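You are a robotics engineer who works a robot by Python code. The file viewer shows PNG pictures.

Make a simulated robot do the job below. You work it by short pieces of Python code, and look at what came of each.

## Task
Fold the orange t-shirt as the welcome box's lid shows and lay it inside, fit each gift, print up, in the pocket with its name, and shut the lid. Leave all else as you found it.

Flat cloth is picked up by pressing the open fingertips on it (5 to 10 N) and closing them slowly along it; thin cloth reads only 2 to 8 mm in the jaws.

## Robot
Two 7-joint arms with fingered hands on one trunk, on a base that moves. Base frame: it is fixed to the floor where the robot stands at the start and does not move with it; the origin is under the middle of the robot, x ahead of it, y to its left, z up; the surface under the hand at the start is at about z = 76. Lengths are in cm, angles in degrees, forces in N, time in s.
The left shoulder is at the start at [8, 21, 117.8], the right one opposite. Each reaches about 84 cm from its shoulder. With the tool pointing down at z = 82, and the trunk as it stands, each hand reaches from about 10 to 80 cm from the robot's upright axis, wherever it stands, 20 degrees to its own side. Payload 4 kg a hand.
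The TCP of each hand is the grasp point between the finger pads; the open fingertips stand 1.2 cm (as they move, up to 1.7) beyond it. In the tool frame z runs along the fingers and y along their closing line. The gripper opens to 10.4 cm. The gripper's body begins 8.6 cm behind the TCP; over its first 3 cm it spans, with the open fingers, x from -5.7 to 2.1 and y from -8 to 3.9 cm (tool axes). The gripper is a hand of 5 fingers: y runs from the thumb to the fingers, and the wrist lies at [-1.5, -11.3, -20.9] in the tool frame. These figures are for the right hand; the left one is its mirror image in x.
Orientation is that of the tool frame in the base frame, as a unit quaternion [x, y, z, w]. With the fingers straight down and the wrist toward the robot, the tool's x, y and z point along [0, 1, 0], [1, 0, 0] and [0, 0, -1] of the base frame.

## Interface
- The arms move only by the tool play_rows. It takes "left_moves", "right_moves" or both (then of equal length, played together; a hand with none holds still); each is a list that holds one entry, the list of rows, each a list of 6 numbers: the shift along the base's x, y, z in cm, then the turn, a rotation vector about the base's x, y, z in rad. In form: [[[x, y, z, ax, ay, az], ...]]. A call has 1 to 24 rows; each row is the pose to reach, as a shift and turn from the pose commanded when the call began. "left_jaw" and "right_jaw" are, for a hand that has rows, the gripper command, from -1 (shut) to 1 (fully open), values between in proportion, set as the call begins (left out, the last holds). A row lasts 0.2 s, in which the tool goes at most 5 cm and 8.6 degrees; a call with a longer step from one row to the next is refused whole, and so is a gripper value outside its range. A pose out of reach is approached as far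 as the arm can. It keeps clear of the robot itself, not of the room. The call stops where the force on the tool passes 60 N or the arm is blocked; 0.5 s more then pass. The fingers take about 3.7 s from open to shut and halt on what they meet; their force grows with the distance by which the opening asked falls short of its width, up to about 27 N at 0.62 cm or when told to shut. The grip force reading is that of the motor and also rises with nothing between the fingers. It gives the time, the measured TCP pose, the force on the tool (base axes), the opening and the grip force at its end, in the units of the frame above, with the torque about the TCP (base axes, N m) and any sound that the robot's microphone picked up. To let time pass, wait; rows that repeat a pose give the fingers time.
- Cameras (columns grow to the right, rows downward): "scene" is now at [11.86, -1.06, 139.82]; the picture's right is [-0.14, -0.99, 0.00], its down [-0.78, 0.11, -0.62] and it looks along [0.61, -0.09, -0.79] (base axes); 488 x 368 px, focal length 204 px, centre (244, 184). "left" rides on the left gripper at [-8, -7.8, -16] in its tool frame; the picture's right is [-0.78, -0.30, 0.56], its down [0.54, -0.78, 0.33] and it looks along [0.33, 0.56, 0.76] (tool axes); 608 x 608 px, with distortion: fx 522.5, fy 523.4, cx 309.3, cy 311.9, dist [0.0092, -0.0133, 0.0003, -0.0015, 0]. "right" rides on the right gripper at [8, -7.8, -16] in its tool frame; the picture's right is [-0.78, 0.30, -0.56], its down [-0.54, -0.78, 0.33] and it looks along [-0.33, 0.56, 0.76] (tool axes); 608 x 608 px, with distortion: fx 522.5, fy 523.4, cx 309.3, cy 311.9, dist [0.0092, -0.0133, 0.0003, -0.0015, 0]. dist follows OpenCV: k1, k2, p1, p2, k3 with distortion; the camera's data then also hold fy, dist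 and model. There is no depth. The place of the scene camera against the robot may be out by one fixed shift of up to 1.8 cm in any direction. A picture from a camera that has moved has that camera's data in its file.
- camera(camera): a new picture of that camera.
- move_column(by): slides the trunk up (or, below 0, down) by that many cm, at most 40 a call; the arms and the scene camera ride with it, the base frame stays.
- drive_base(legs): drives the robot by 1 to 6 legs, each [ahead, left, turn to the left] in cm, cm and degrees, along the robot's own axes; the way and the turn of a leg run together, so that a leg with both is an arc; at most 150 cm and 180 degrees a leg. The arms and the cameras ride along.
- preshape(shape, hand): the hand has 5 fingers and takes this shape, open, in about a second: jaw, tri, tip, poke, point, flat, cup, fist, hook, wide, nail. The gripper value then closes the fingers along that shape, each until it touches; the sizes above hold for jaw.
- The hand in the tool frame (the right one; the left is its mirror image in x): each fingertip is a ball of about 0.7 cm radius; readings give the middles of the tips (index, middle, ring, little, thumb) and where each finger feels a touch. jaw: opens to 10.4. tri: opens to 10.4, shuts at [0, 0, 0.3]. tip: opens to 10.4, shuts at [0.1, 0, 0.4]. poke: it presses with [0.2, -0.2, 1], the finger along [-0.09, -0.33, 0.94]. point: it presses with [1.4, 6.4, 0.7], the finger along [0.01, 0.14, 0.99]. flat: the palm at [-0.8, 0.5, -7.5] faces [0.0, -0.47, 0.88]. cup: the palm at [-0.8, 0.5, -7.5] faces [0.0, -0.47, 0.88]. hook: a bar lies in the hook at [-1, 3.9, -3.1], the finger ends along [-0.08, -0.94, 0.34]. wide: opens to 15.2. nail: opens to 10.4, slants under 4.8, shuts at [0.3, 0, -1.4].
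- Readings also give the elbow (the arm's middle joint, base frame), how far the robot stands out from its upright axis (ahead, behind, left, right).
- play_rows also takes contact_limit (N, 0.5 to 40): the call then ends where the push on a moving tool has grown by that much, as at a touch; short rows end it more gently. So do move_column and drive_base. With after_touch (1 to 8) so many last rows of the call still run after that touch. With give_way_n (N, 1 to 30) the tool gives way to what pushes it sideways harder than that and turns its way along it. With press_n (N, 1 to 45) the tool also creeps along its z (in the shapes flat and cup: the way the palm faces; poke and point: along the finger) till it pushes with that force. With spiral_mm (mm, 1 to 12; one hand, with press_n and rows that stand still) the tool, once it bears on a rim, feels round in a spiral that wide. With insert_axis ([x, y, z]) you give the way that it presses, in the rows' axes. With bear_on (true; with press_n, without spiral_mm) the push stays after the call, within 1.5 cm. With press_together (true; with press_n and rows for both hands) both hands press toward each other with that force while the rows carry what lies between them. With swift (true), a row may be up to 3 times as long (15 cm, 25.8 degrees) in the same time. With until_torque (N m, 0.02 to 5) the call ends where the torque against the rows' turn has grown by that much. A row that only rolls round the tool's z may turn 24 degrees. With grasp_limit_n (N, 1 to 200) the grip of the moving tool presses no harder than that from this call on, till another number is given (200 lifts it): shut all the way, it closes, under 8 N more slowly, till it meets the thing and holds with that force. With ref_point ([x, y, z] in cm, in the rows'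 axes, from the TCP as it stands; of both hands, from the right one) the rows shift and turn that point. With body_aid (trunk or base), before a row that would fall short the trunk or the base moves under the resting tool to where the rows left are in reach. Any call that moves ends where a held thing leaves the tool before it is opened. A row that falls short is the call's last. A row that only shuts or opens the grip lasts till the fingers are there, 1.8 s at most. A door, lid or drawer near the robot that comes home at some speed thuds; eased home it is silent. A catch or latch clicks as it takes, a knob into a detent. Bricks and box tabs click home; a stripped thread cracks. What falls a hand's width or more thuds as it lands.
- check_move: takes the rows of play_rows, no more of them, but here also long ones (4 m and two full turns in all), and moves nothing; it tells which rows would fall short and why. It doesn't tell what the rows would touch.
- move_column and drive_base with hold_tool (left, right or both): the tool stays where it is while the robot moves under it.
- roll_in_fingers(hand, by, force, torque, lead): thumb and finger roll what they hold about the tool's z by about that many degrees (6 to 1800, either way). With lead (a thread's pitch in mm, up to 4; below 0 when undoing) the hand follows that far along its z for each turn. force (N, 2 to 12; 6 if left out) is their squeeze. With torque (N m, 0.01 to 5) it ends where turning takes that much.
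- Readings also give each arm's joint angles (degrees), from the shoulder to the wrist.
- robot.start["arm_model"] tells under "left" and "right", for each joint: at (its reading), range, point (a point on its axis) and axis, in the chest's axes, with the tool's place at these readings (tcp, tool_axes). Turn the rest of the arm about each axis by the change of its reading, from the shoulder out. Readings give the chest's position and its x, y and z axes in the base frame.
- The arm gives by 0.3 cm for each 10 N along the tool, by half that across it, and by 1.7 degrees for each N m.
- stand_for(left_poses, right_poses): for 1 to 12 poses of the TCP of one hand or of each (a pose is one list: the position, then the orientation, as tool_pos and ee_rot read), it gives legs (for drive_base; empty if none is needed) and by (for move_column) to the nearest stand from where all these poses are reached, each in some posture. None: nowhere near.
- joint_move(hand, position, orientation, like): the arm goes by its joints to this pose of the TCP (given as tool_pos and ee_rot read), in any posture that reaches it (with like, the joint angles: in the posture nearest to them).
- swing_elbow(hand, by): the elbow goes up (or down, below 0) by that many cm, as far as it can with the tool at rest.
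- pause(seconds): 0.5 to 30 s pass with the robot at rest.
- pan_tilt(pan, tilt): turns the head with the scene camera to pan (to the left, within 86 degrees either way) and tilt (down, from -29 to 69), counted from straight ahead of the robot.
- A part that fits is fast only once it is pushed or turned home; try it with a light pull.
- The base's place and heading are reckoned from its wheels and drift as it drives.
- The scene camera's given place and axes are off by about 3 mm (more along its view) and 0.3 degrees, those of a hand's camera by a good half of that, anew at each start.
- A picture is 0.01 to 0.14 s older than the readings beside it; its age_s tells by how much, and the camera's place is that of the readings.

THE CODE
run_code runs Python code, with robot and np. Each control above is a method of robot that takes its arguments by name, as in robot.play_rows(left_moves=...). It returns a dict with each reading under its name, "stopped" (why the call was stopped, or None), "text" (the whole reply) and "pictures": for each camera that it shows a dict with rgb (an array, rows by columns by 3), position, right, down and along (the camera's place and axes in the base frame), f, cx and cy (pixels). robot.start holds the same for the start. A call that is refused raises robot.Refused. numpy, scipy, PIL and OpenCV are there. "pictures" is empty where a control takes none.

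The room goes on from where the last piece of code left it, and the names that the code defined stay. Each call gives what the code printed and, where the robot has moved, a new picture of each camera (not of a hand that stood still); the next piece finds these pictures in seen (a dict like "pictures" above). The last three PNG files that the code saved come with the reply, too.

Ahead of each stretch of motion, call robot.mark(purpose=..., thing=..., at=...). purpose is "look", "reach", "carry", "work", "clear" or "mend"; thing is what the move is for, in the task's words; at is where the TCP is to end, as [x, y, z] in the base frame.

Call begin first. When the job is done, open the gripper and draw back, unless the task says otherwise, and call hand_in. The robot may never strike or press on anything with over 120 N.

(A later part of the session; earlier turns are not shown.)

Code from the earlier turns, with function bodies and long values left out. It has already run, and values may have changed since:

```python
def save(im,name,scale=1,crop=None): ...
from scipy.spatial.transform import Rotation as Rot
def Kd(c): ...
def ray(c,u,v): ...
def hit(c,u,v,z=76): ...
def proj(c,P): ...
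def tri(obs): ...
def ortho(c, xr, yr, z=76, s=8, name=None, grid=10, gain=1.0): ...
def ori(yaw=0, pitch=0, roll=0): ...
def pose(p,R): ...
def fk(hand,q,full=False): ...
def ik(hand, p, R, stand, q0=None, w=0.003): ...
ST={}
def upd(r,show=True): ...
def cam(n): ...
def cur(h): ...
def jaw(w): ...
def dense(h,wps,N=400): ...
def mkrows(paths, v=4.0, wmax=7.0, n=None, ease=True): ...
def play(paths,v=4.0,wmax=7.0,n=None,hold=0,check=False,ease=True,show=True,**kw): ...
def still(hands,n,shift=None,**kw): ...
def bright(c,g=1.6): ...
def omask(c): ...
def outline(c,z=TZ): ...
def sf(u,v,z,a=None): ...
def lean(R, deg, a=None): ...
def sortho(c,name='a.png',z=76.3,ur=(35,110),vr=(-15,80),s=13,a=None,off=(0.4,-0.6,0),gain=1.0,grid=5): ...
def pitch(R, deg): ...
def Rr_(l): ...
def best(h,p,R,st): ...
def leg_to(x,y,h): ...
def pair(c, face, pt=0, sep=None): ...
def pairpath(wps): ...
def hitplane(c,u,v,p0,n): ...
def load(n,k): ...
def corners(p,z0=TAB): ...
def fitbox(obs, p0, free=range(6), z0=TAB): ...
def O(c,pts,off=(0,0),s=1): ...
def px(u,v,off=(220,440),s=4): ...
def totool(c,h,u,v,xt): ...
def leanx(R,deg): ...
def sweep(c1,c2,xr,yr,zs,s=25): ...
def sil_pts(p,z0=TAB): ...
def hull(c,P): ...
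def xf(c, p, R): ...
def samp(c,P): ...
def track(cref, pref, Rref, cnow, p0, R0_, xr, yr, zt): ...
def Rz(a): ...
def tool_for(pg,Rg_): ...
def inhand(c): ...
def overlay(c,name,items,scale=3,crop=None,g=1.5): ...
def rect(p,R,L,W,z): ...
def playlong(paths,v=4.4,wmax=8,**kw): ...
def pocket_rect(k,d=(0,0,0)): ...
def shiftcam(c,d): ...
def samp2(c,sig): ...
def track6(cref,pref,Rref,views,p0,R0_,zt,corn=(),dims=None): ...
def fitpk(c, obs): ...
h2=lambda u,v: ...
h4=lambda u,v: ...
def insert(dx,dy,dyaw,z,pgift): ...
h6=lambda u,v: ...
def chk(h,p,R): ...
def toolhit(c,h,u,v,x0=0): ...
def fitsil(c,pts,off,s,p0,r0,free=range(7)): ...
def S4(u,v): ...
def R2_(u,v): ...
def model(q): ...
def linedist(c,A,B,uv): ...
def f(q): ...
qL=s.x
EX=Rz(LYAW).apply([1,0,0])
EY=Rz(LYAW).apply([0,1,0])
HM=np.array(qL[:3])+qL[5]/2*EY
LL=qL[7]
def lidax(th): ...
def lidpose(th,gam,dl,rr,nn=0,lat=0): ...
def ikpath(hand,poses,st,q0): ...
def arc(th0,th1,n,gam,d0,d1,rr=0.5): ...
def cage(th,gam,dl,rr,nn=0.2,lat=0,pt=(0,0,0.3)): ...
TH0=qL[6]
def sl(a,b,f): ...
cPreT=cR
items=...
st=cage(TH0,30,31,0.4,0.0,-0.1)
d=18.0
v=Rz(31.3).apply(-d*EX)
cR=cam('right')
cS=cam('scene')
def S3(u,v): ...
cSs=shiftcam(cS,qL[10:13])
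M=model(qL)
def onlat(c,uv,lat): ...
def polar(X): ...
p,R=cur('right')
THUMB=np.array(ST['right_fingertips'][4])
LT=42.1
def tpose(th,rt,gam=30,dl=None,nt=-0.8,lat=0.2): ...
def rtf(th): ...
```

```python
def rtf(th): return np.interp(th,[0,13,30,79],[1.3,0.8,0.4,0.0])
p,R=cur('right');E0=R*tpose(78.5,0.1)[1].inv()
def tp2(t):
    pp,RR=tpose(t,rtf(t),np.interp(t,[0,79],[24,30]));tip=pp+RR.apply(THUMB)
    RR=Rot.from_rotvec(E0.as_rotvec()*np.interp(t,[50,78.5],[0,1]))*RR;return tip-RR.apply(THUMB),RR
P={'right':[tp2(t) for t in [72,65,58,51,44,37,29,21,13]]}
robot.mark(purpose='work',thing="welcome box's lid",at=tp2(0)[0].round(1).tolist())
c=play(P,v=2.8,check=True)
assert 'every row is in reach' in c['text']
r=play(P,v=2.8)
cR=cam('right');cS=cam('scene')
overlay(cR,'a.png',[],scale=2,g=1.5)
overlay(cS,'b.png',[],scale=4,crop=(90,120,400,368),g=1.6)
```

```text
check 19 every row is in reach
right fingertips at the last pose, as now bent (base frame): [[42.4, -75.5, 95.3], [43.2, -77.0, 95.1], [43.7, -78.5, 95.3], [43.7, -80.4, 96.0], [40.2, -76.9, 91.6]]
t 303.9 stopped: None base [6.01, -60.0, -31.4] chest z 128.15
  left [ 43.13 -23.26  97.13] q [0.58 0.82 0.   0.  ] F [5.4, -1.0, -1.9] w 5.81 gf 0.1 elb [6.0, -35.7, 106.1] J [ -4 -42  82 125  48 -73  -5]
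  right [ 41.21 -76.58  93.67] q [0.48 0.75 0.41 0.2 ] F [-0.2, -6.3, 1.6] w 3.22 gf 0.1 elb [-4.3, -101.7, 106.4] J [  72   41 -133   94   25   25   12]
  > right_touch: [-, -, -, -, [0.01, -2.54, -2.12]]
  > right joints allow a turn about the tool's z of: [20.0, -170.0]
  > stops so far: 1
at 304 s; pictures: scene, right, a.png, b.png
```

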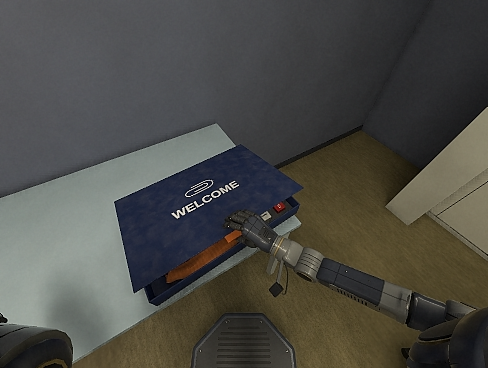

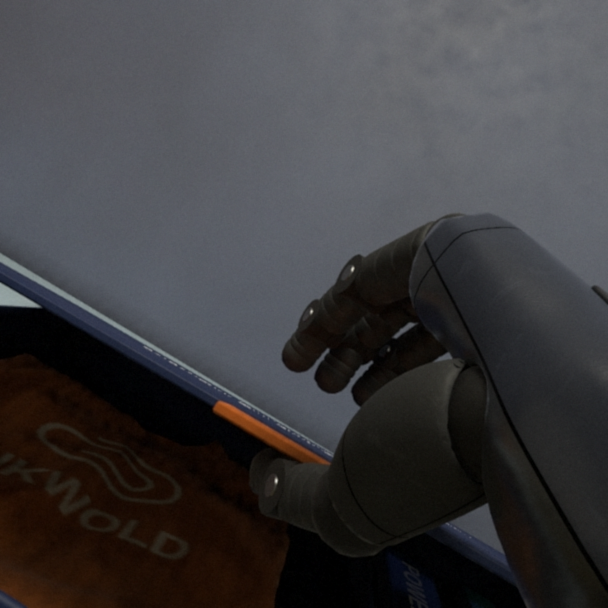

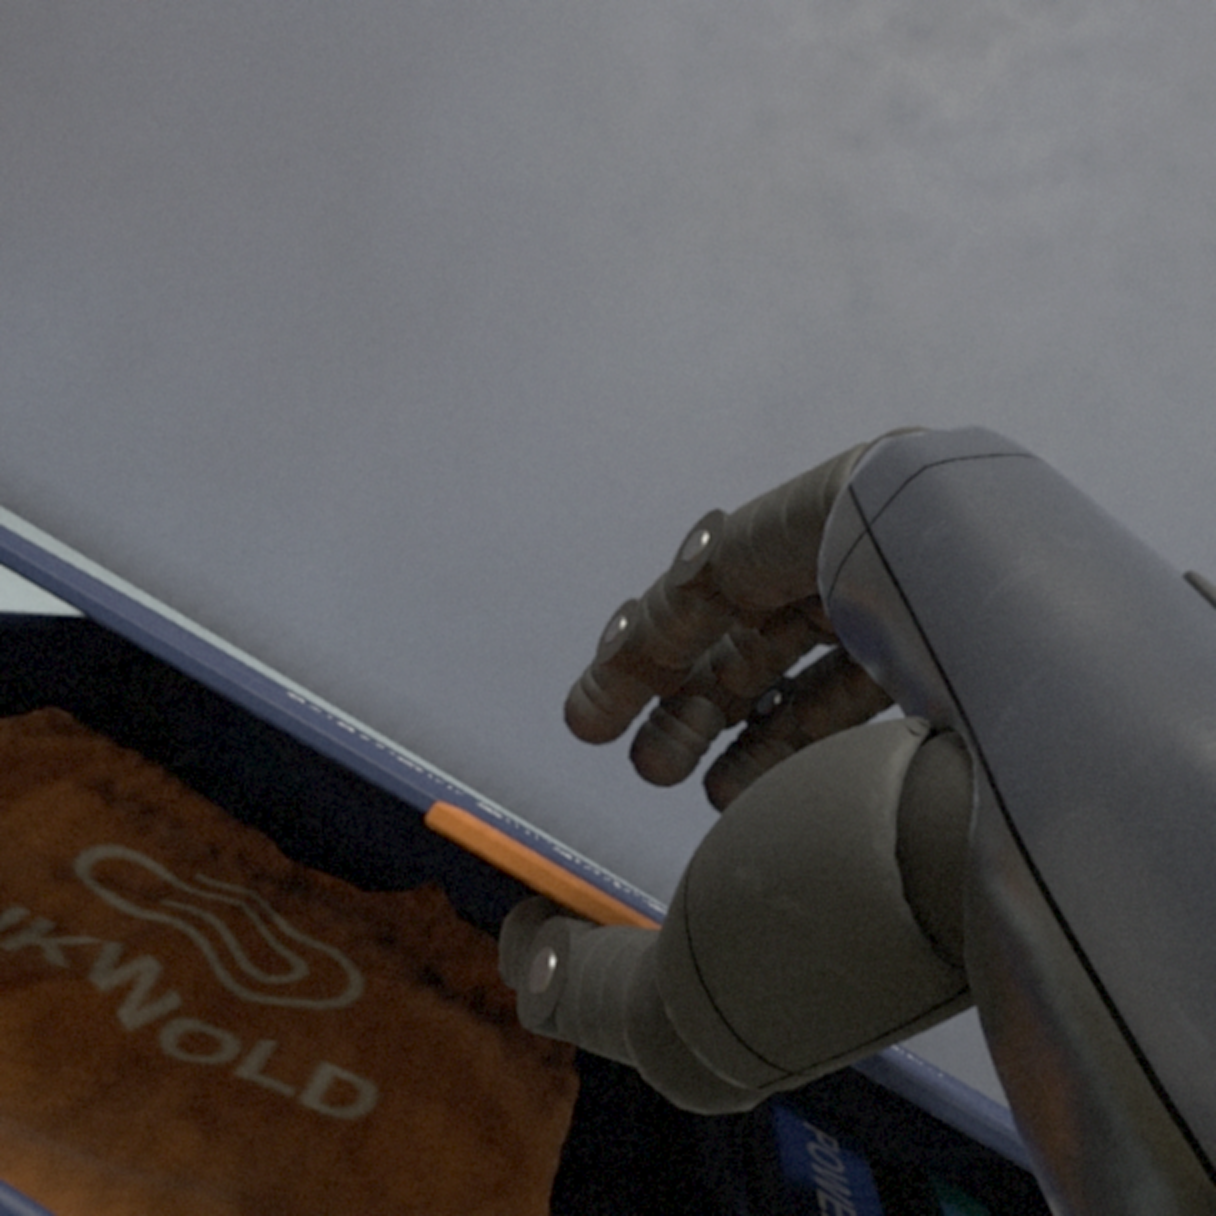

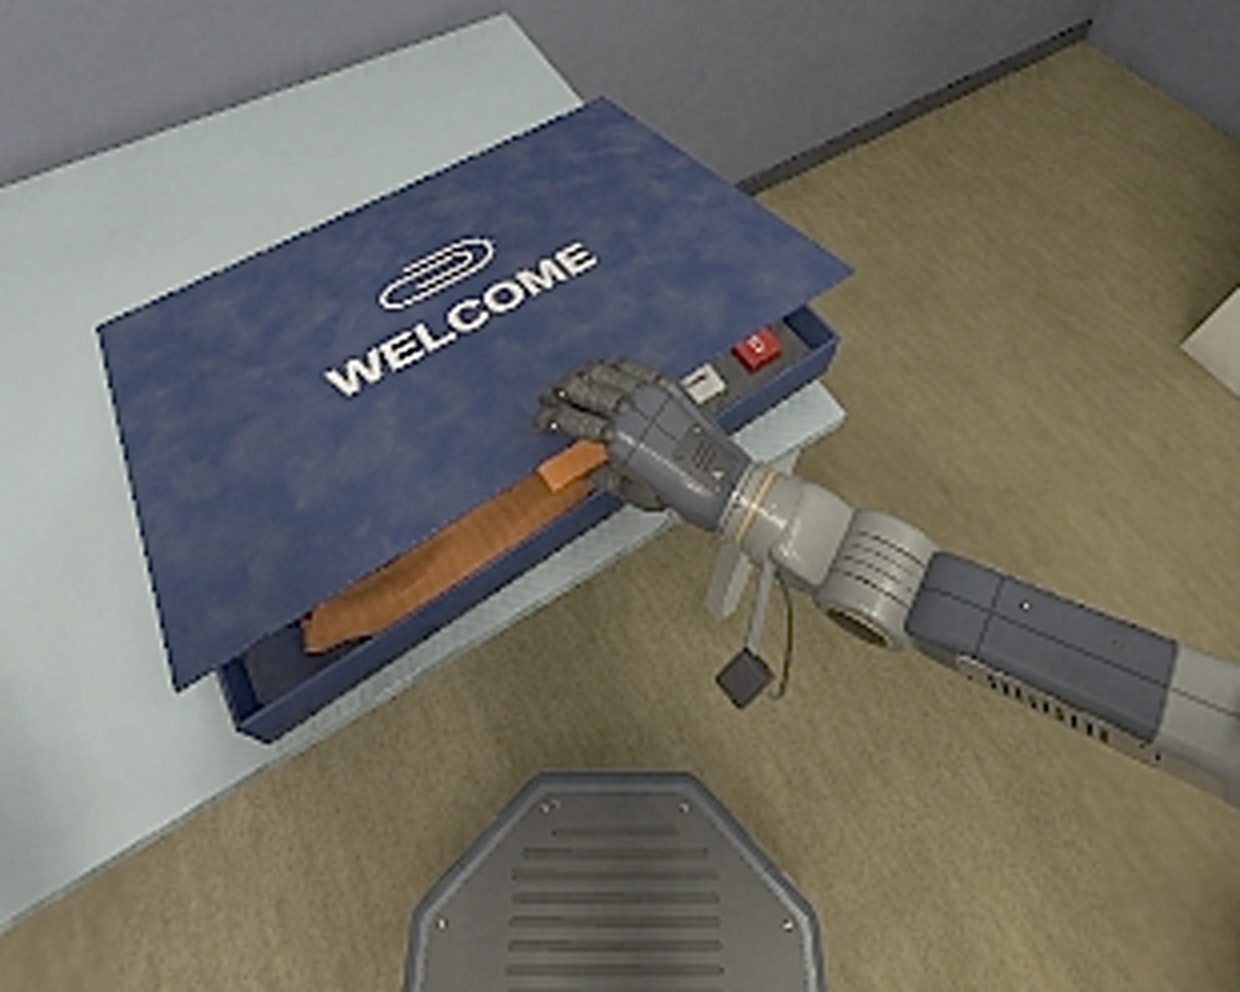

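```python
p,R=cur('right');THUMB=np.array(ST['right_fingertips'][4])
print('thumb',THUMB,polar(p+R.apply(THUMB)-HM),'contact',polar(p+R.apply([0.01,-2.54,-2.12])-HM))
for uv in [(425,822),(436,803)]: print('tab',[polar(onlat(cR,R2_(*uv),l)) for l in (2.5,2.74,3.0)])
for uv in [(0,1181),(55,1215)]:
    X=hit(cR,*R2_(*uv),82.8)-HM;print('rim inner',(X@EX).round(2),(X@EY).round(1))
cSs=shiftcam(cS,qL[10:13])
def S4b(u,v): return ((u+.5)/4-.5+90,(v+.5)/4-.5+120)
for k,uv in dict(FR=(838,341),FL=(238,731)).items():
    X=hit(cSs,*S4b(*uv),82.8);print(k,X.round(1),((X-HM)@EX).round(2))
def tp3(t,rt,nt=-0.8): return tpose(t,rt,24,-24.5,nt)
P={'right':[tp3(8,1.35),tp3(3,1.65),tp3(0,1.7),tp3(0,1.7,-1.7)]}
play(P,v=0.9,check=True)
pe,Re=P['right'][-1];back=Re.apply([0,0,-1]);back[2]=0;back/=np.linalg.norm(back)
play({'right':P['right']+[(pe+4*back,Re),(pe+12*back+[0,0,5],Re)]},v=2,check=True);
```

```text
thumb [ 0.   -2.29  0.3 ] (42.89, 11.92, 0.2) contact (44.99, 12.91, -0.77)
tab [(47.03, 13.13, 2.5), (45.44, 13.04, 2.74), (43.71, 12.94, 3.0)]
tab [(47.07, 13.48, 2.5), (45.47, 13.45, 2.74), (43.75, 13.41, 3.0)]
rim inner -41.79 6.7
rim inner -41.76 5.5
FR [  41.5 -106.7   82.8] -42.32
FL [ 38.4 -47.1  82.8] -42.04
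check 13 every row is in reach
right fingertips at the last pose, as now bent (base frame): [[39.8, -75.6, 85.1], [40.6, -77.1, 85.1], [41.0, -78.7, 85.4], [40.9, -80.5, 86.0], [38.4, -77.0, 81.0]]
check 14 right hand would fall short: row 11, 12, 13, 14 (row 11: joint 1, 3 at its end (1 is at the shoulder); short by 0.6 cm and 0.0 degrees; another posture of the arm reaches the last pose; with body_aid the robot looks for a place from which the rows are in reach)
right fingertips at the last pose, as now bent (base frame): [[29.1, -81.1, 90.1], [29.9, -82.6, 90.1], [30.4, -84.2, 90.4], [30.2, -86.0, 91.0], [27.7, -82.5, 86.0]]
at 304 s; pictures: scene
```

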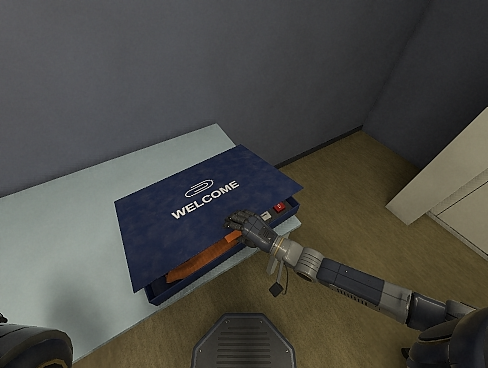

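```python
P={'right':[tp3(8,1.3),tp3(3.5,1.6),tp3(0,1.62),tp3(0,1.62,-1.7)]}
rows=mkrows(P,0.9,7)['right'];print(len(rows),np.linalg.norm(np.diff(np.r_[[np.zeros(3)],rows[:,:3]],axis=0),axis=1).round(2))
# slow down evenly toward the end
tt=np.r_[0,np.cumsum(np.linalg.norm(np.diff(np.r_[[np.zeros(3)],rows[:,:3]],axis=0),axis=1))];RR=np.r_[[np.zeros(6)],rows]
step=np.r_[0.6,1.2,1.4,1.4,1.3,1.1,0.9,0.7,0.5,0.4,[0.33]*7];s_=np.cumsum(step)*tt[-1]/step.sum()
rows2=np.stack([np.interp(s_,tt,RR[:,k]) for k in range(6)],1);print(s_.round(1))
r=upd(robot.play_rows(right_moves=[rows2.tolist()]))
print([l for l in r['text'].split('\n') if 'sound' in l or 'heard' in l or 'click' in l or 'thud' in l])
cR=cam('right');cS=cam('scene')
overlay(cR,'a.png',[],scale=2,g=1.7)
overlay(cS,'b.png',[],scale=4,crop=(90,120,400,368),g=1.6)
```

```text
13 [0.49 0.89 0.89 0.89 0.89 0.89 0.9  0.89 0.89 0.89 0.89 0.89 0.4 ]
[ 0.5  1.6  2.9  4.2  5.3  6.3  7.2  7.8  8.2  8.6  8.9  9.2  9.5  9.8 10.1 10.4 10.7]
t 307.6 stopped: None base [6.01, -60.0, -31.4] chest z 128.15
  left [ 43.15 -23.23  97.11] q [0.58 0.82 0.   0.  ] F [5.4, -1.0, -1.9] w 5.81 gf 0.1 elb [6.0, -35.7, 106.1] J [ -4 -42  82 125  48 -73  -5]
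  right [ 39.   -76.63  83.32] q [0.43 0.72 0.46 0.28] F [0.5, -4.7, 1.3] w 3.18 gf 0.1 elb [-1.9, -96.6, 102.2] J [  68   28 -135   60   17   60    8]
  > right joints allow a turn about the tool's z of: [20.0, -150.0]
  > stops so far: 1
[]
at 308 s; pictures: scene, right, a.png, b.png
```

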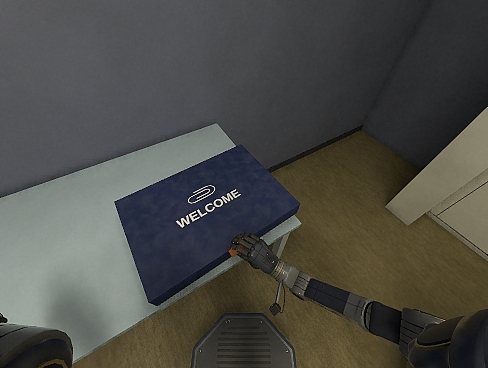

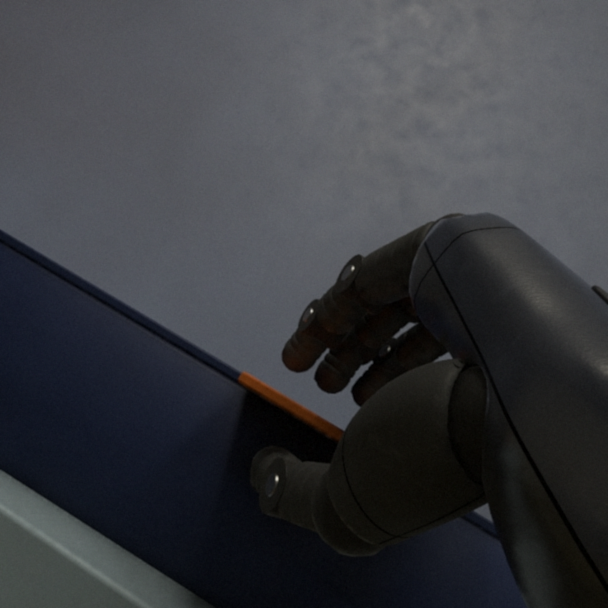

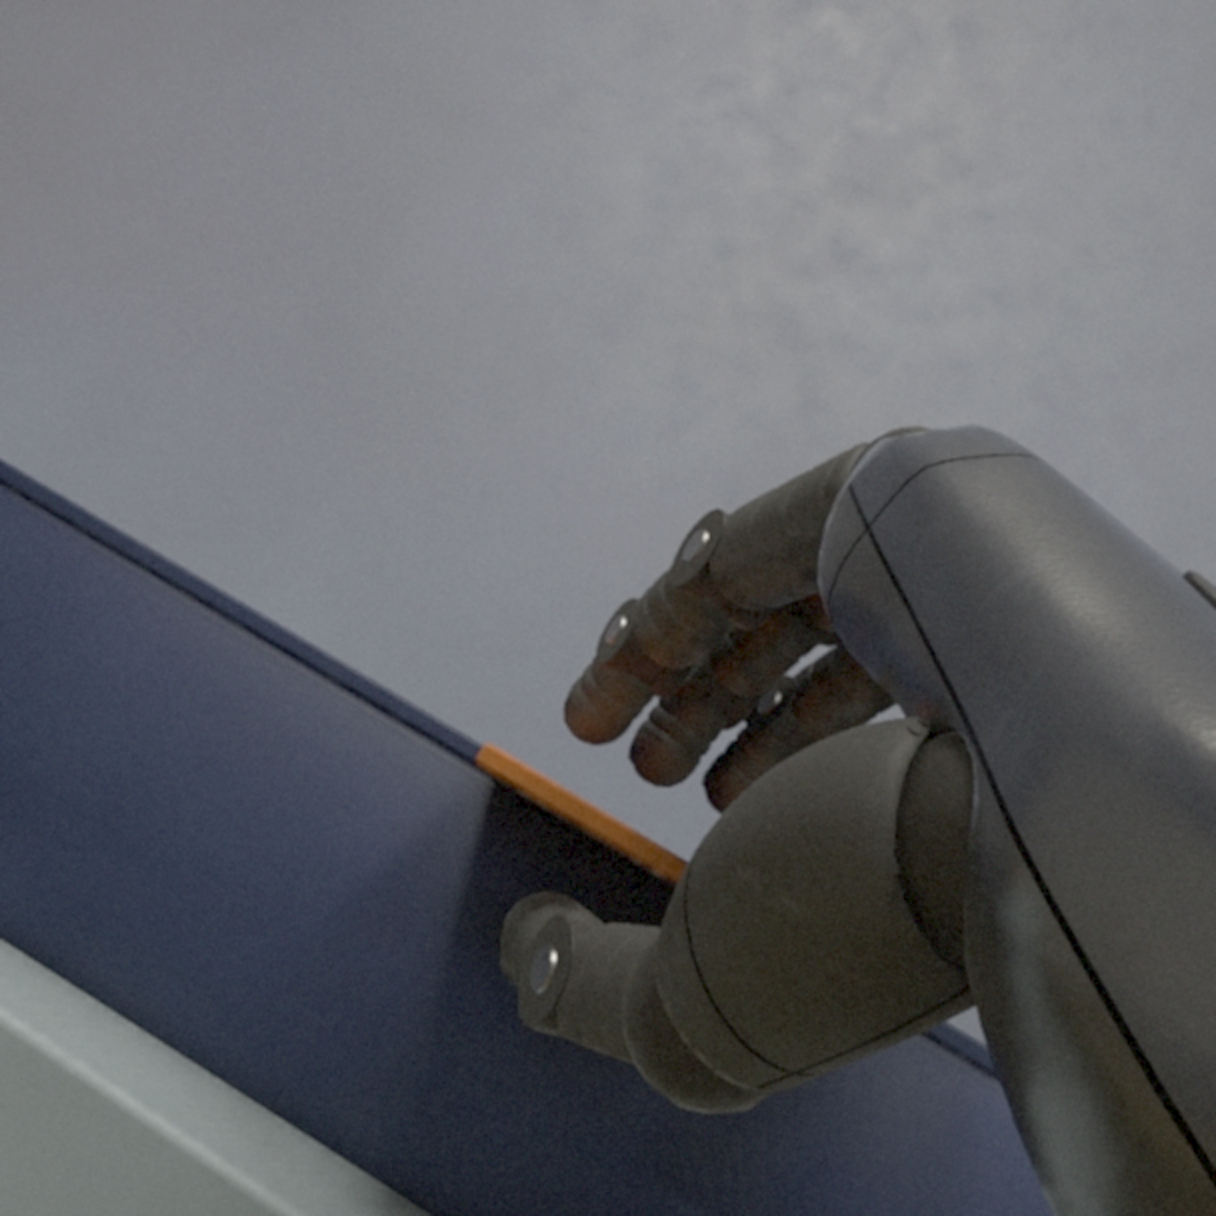

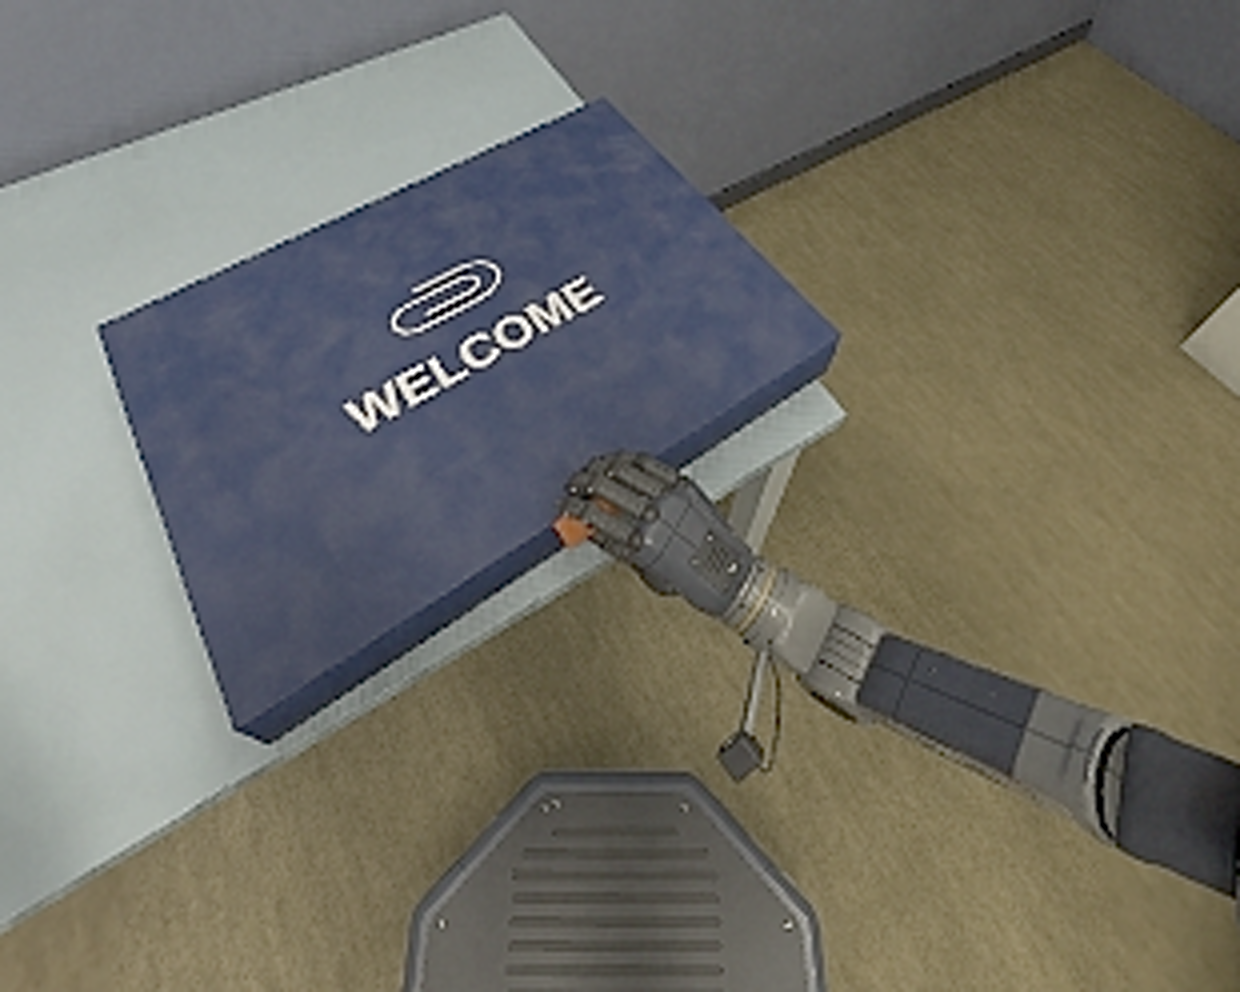

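```python
p,R=cur('right')
P={'right':[(p+4.5*back,R),(p+[-8,-8,3],Rz(-5)*R),(p+[-11,-17,9],Rz(-14)*R)]}
c=play(P,v=2.4,check=True)
assert 'every row is in reach' in c['text']
robot.mark(purpose='clear',thing="welcome box's lid",at=P['right'][-1][0].round(1).tolist())
r=play(P,v=2.4,right_jaw=1)
print([l for l in r['text'].split('\n') if 'sound' in l or 'heard' in l or 'click' in l or 'thud' in l])
cR=cam('right');cS=cam('scene')
overlay(cR,'a.png',[],scale=2,g=1.7)
overlay(cS,'b.png',[],scale=3,crop=(0,60,420,368),g=1.6)
cSs=shiftcam(cS,qL[10:13])
```

```text
check 11 every row is in reach
right fingertips at the last pose, as now bent (base frame): [[29.1, -92.8, 94.1], [29.5, -94.5, 94.1], [29.6, -96.1, 94.4], [29.0, -97.9, 95.0], [27.4, -93.9, 90.0]]
t 310.9 stopped: None base [6.01, -60.0, -31.4] chest z 128.03
  left [ 43.09 -23.26  97.14] q [0.58 0.82 0.   0.  ] F [1.1, -0.3, -2.5] w 5.81 gf 0.1 elb [6.1, -35.7, 106.0] J [ -5 -42  83 125  48 -74  -5]
  right [ 28.   -93.74  92.18] q [0.52 0.66 0.43 0.34] F [0.3, -4.8, 0.4] w 9.66 gf 0.1 elb [-16.9, -97.5, 110.5] J [ 106   51 -145   83   11   62   20]
  > right joints allow a turn about the tool's z of: [0.0, -150.0]
  > stops so far: 1
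[]
at 312 s; pictures: scene, right, a.png, b.png
```

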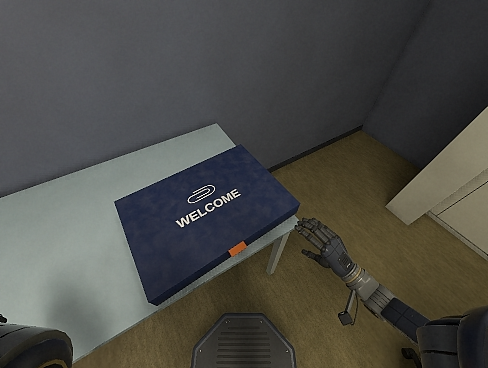

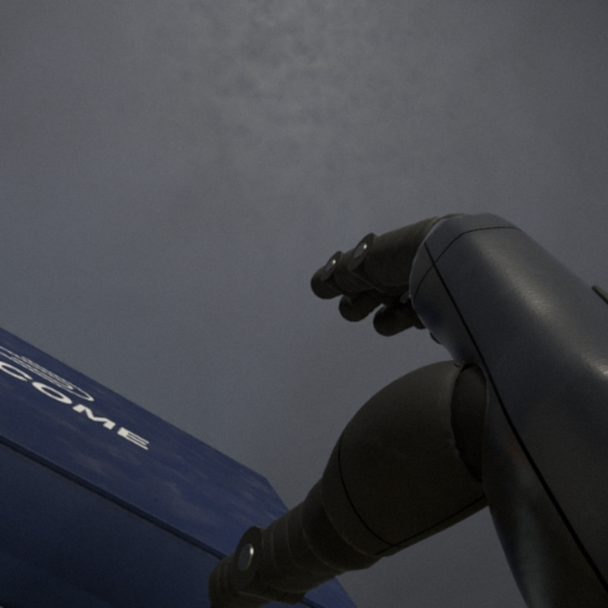

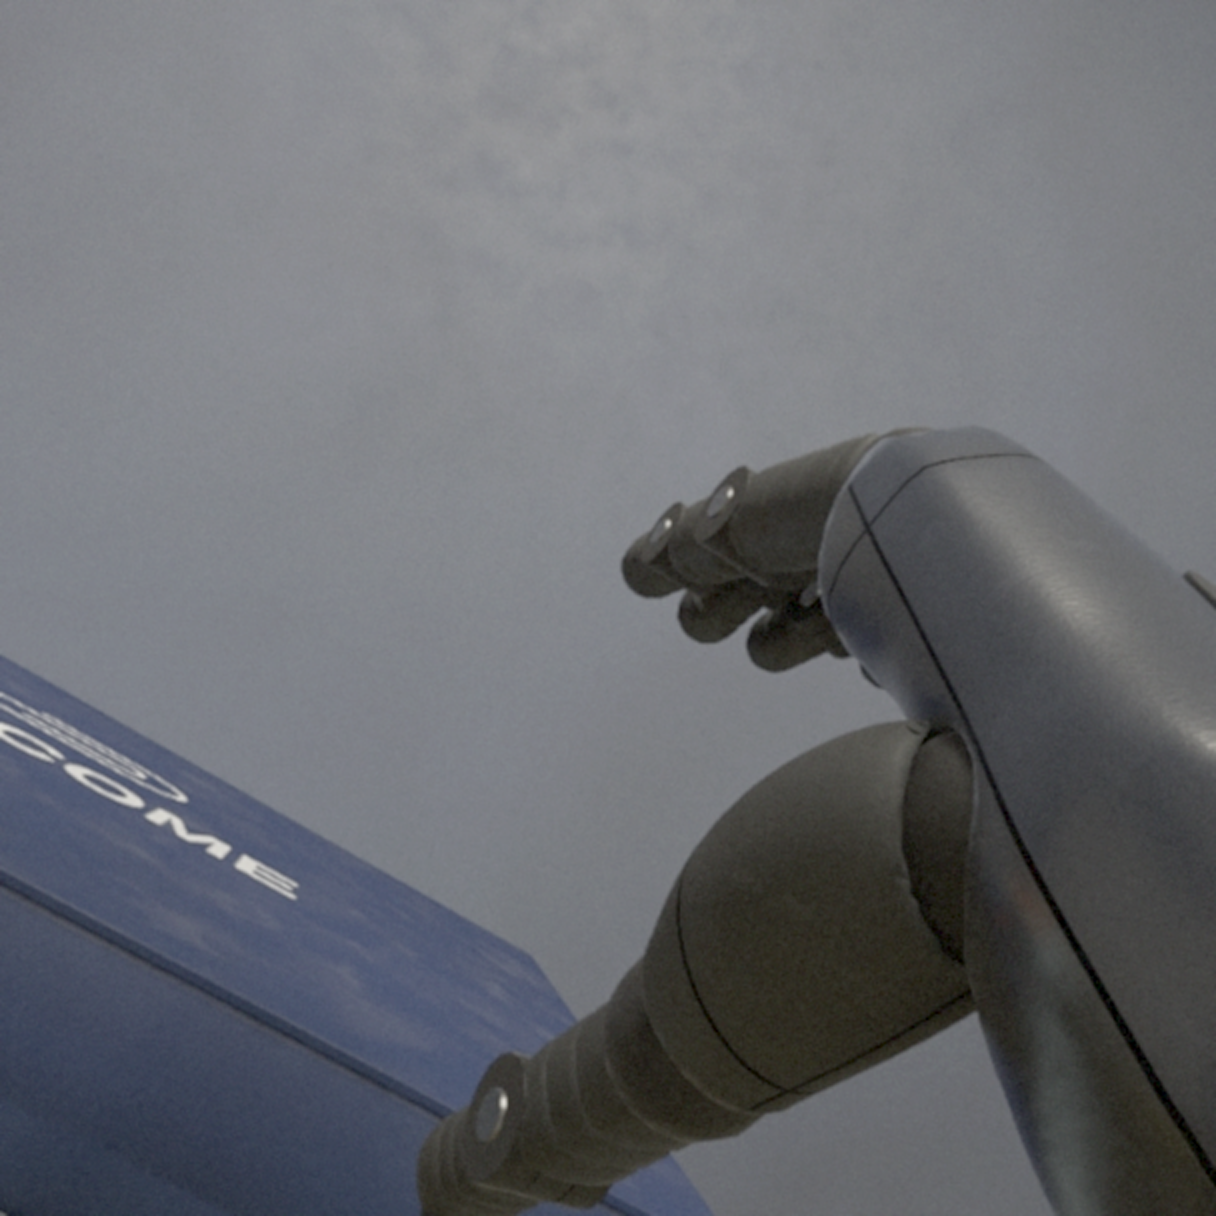

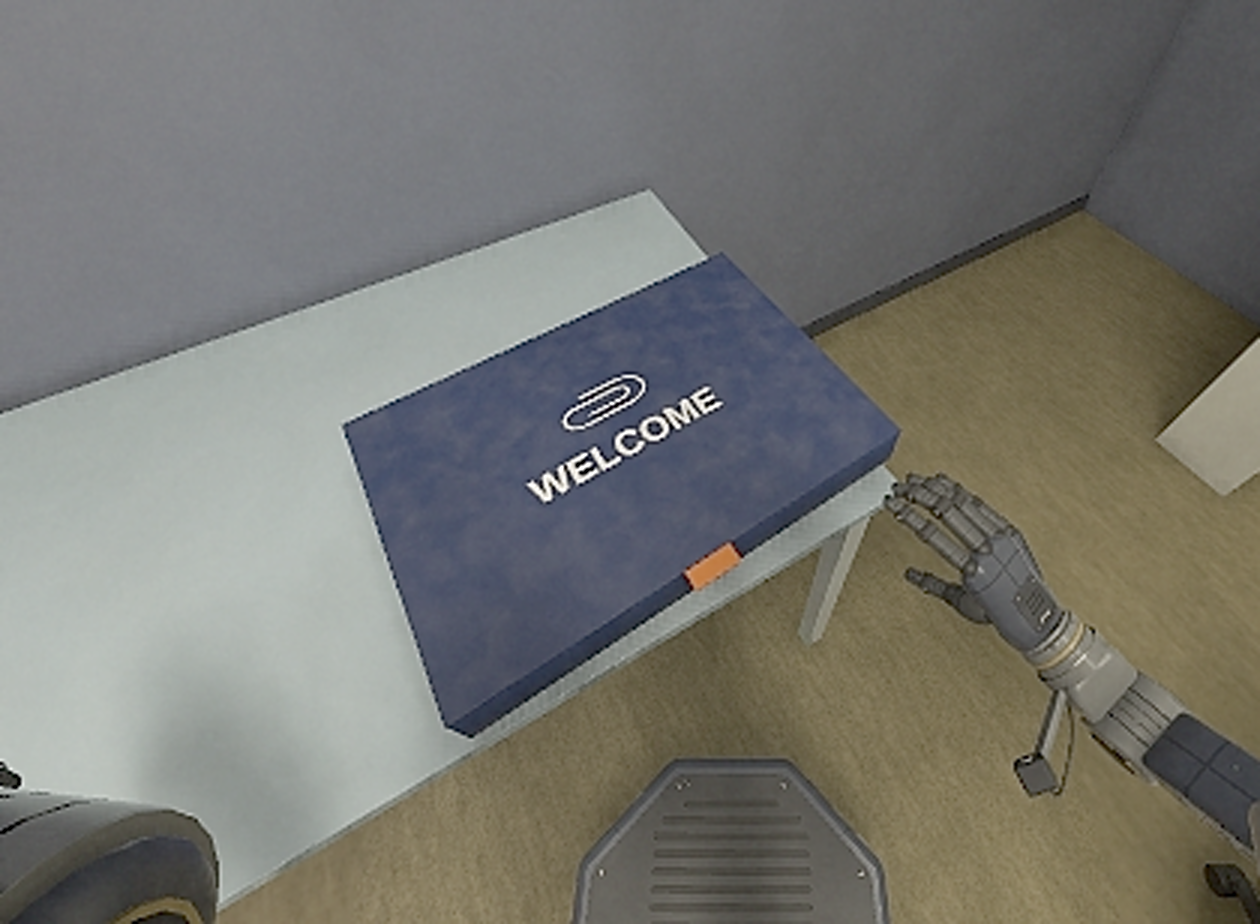

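Request:
hand_in()

```text
Handed in.
```

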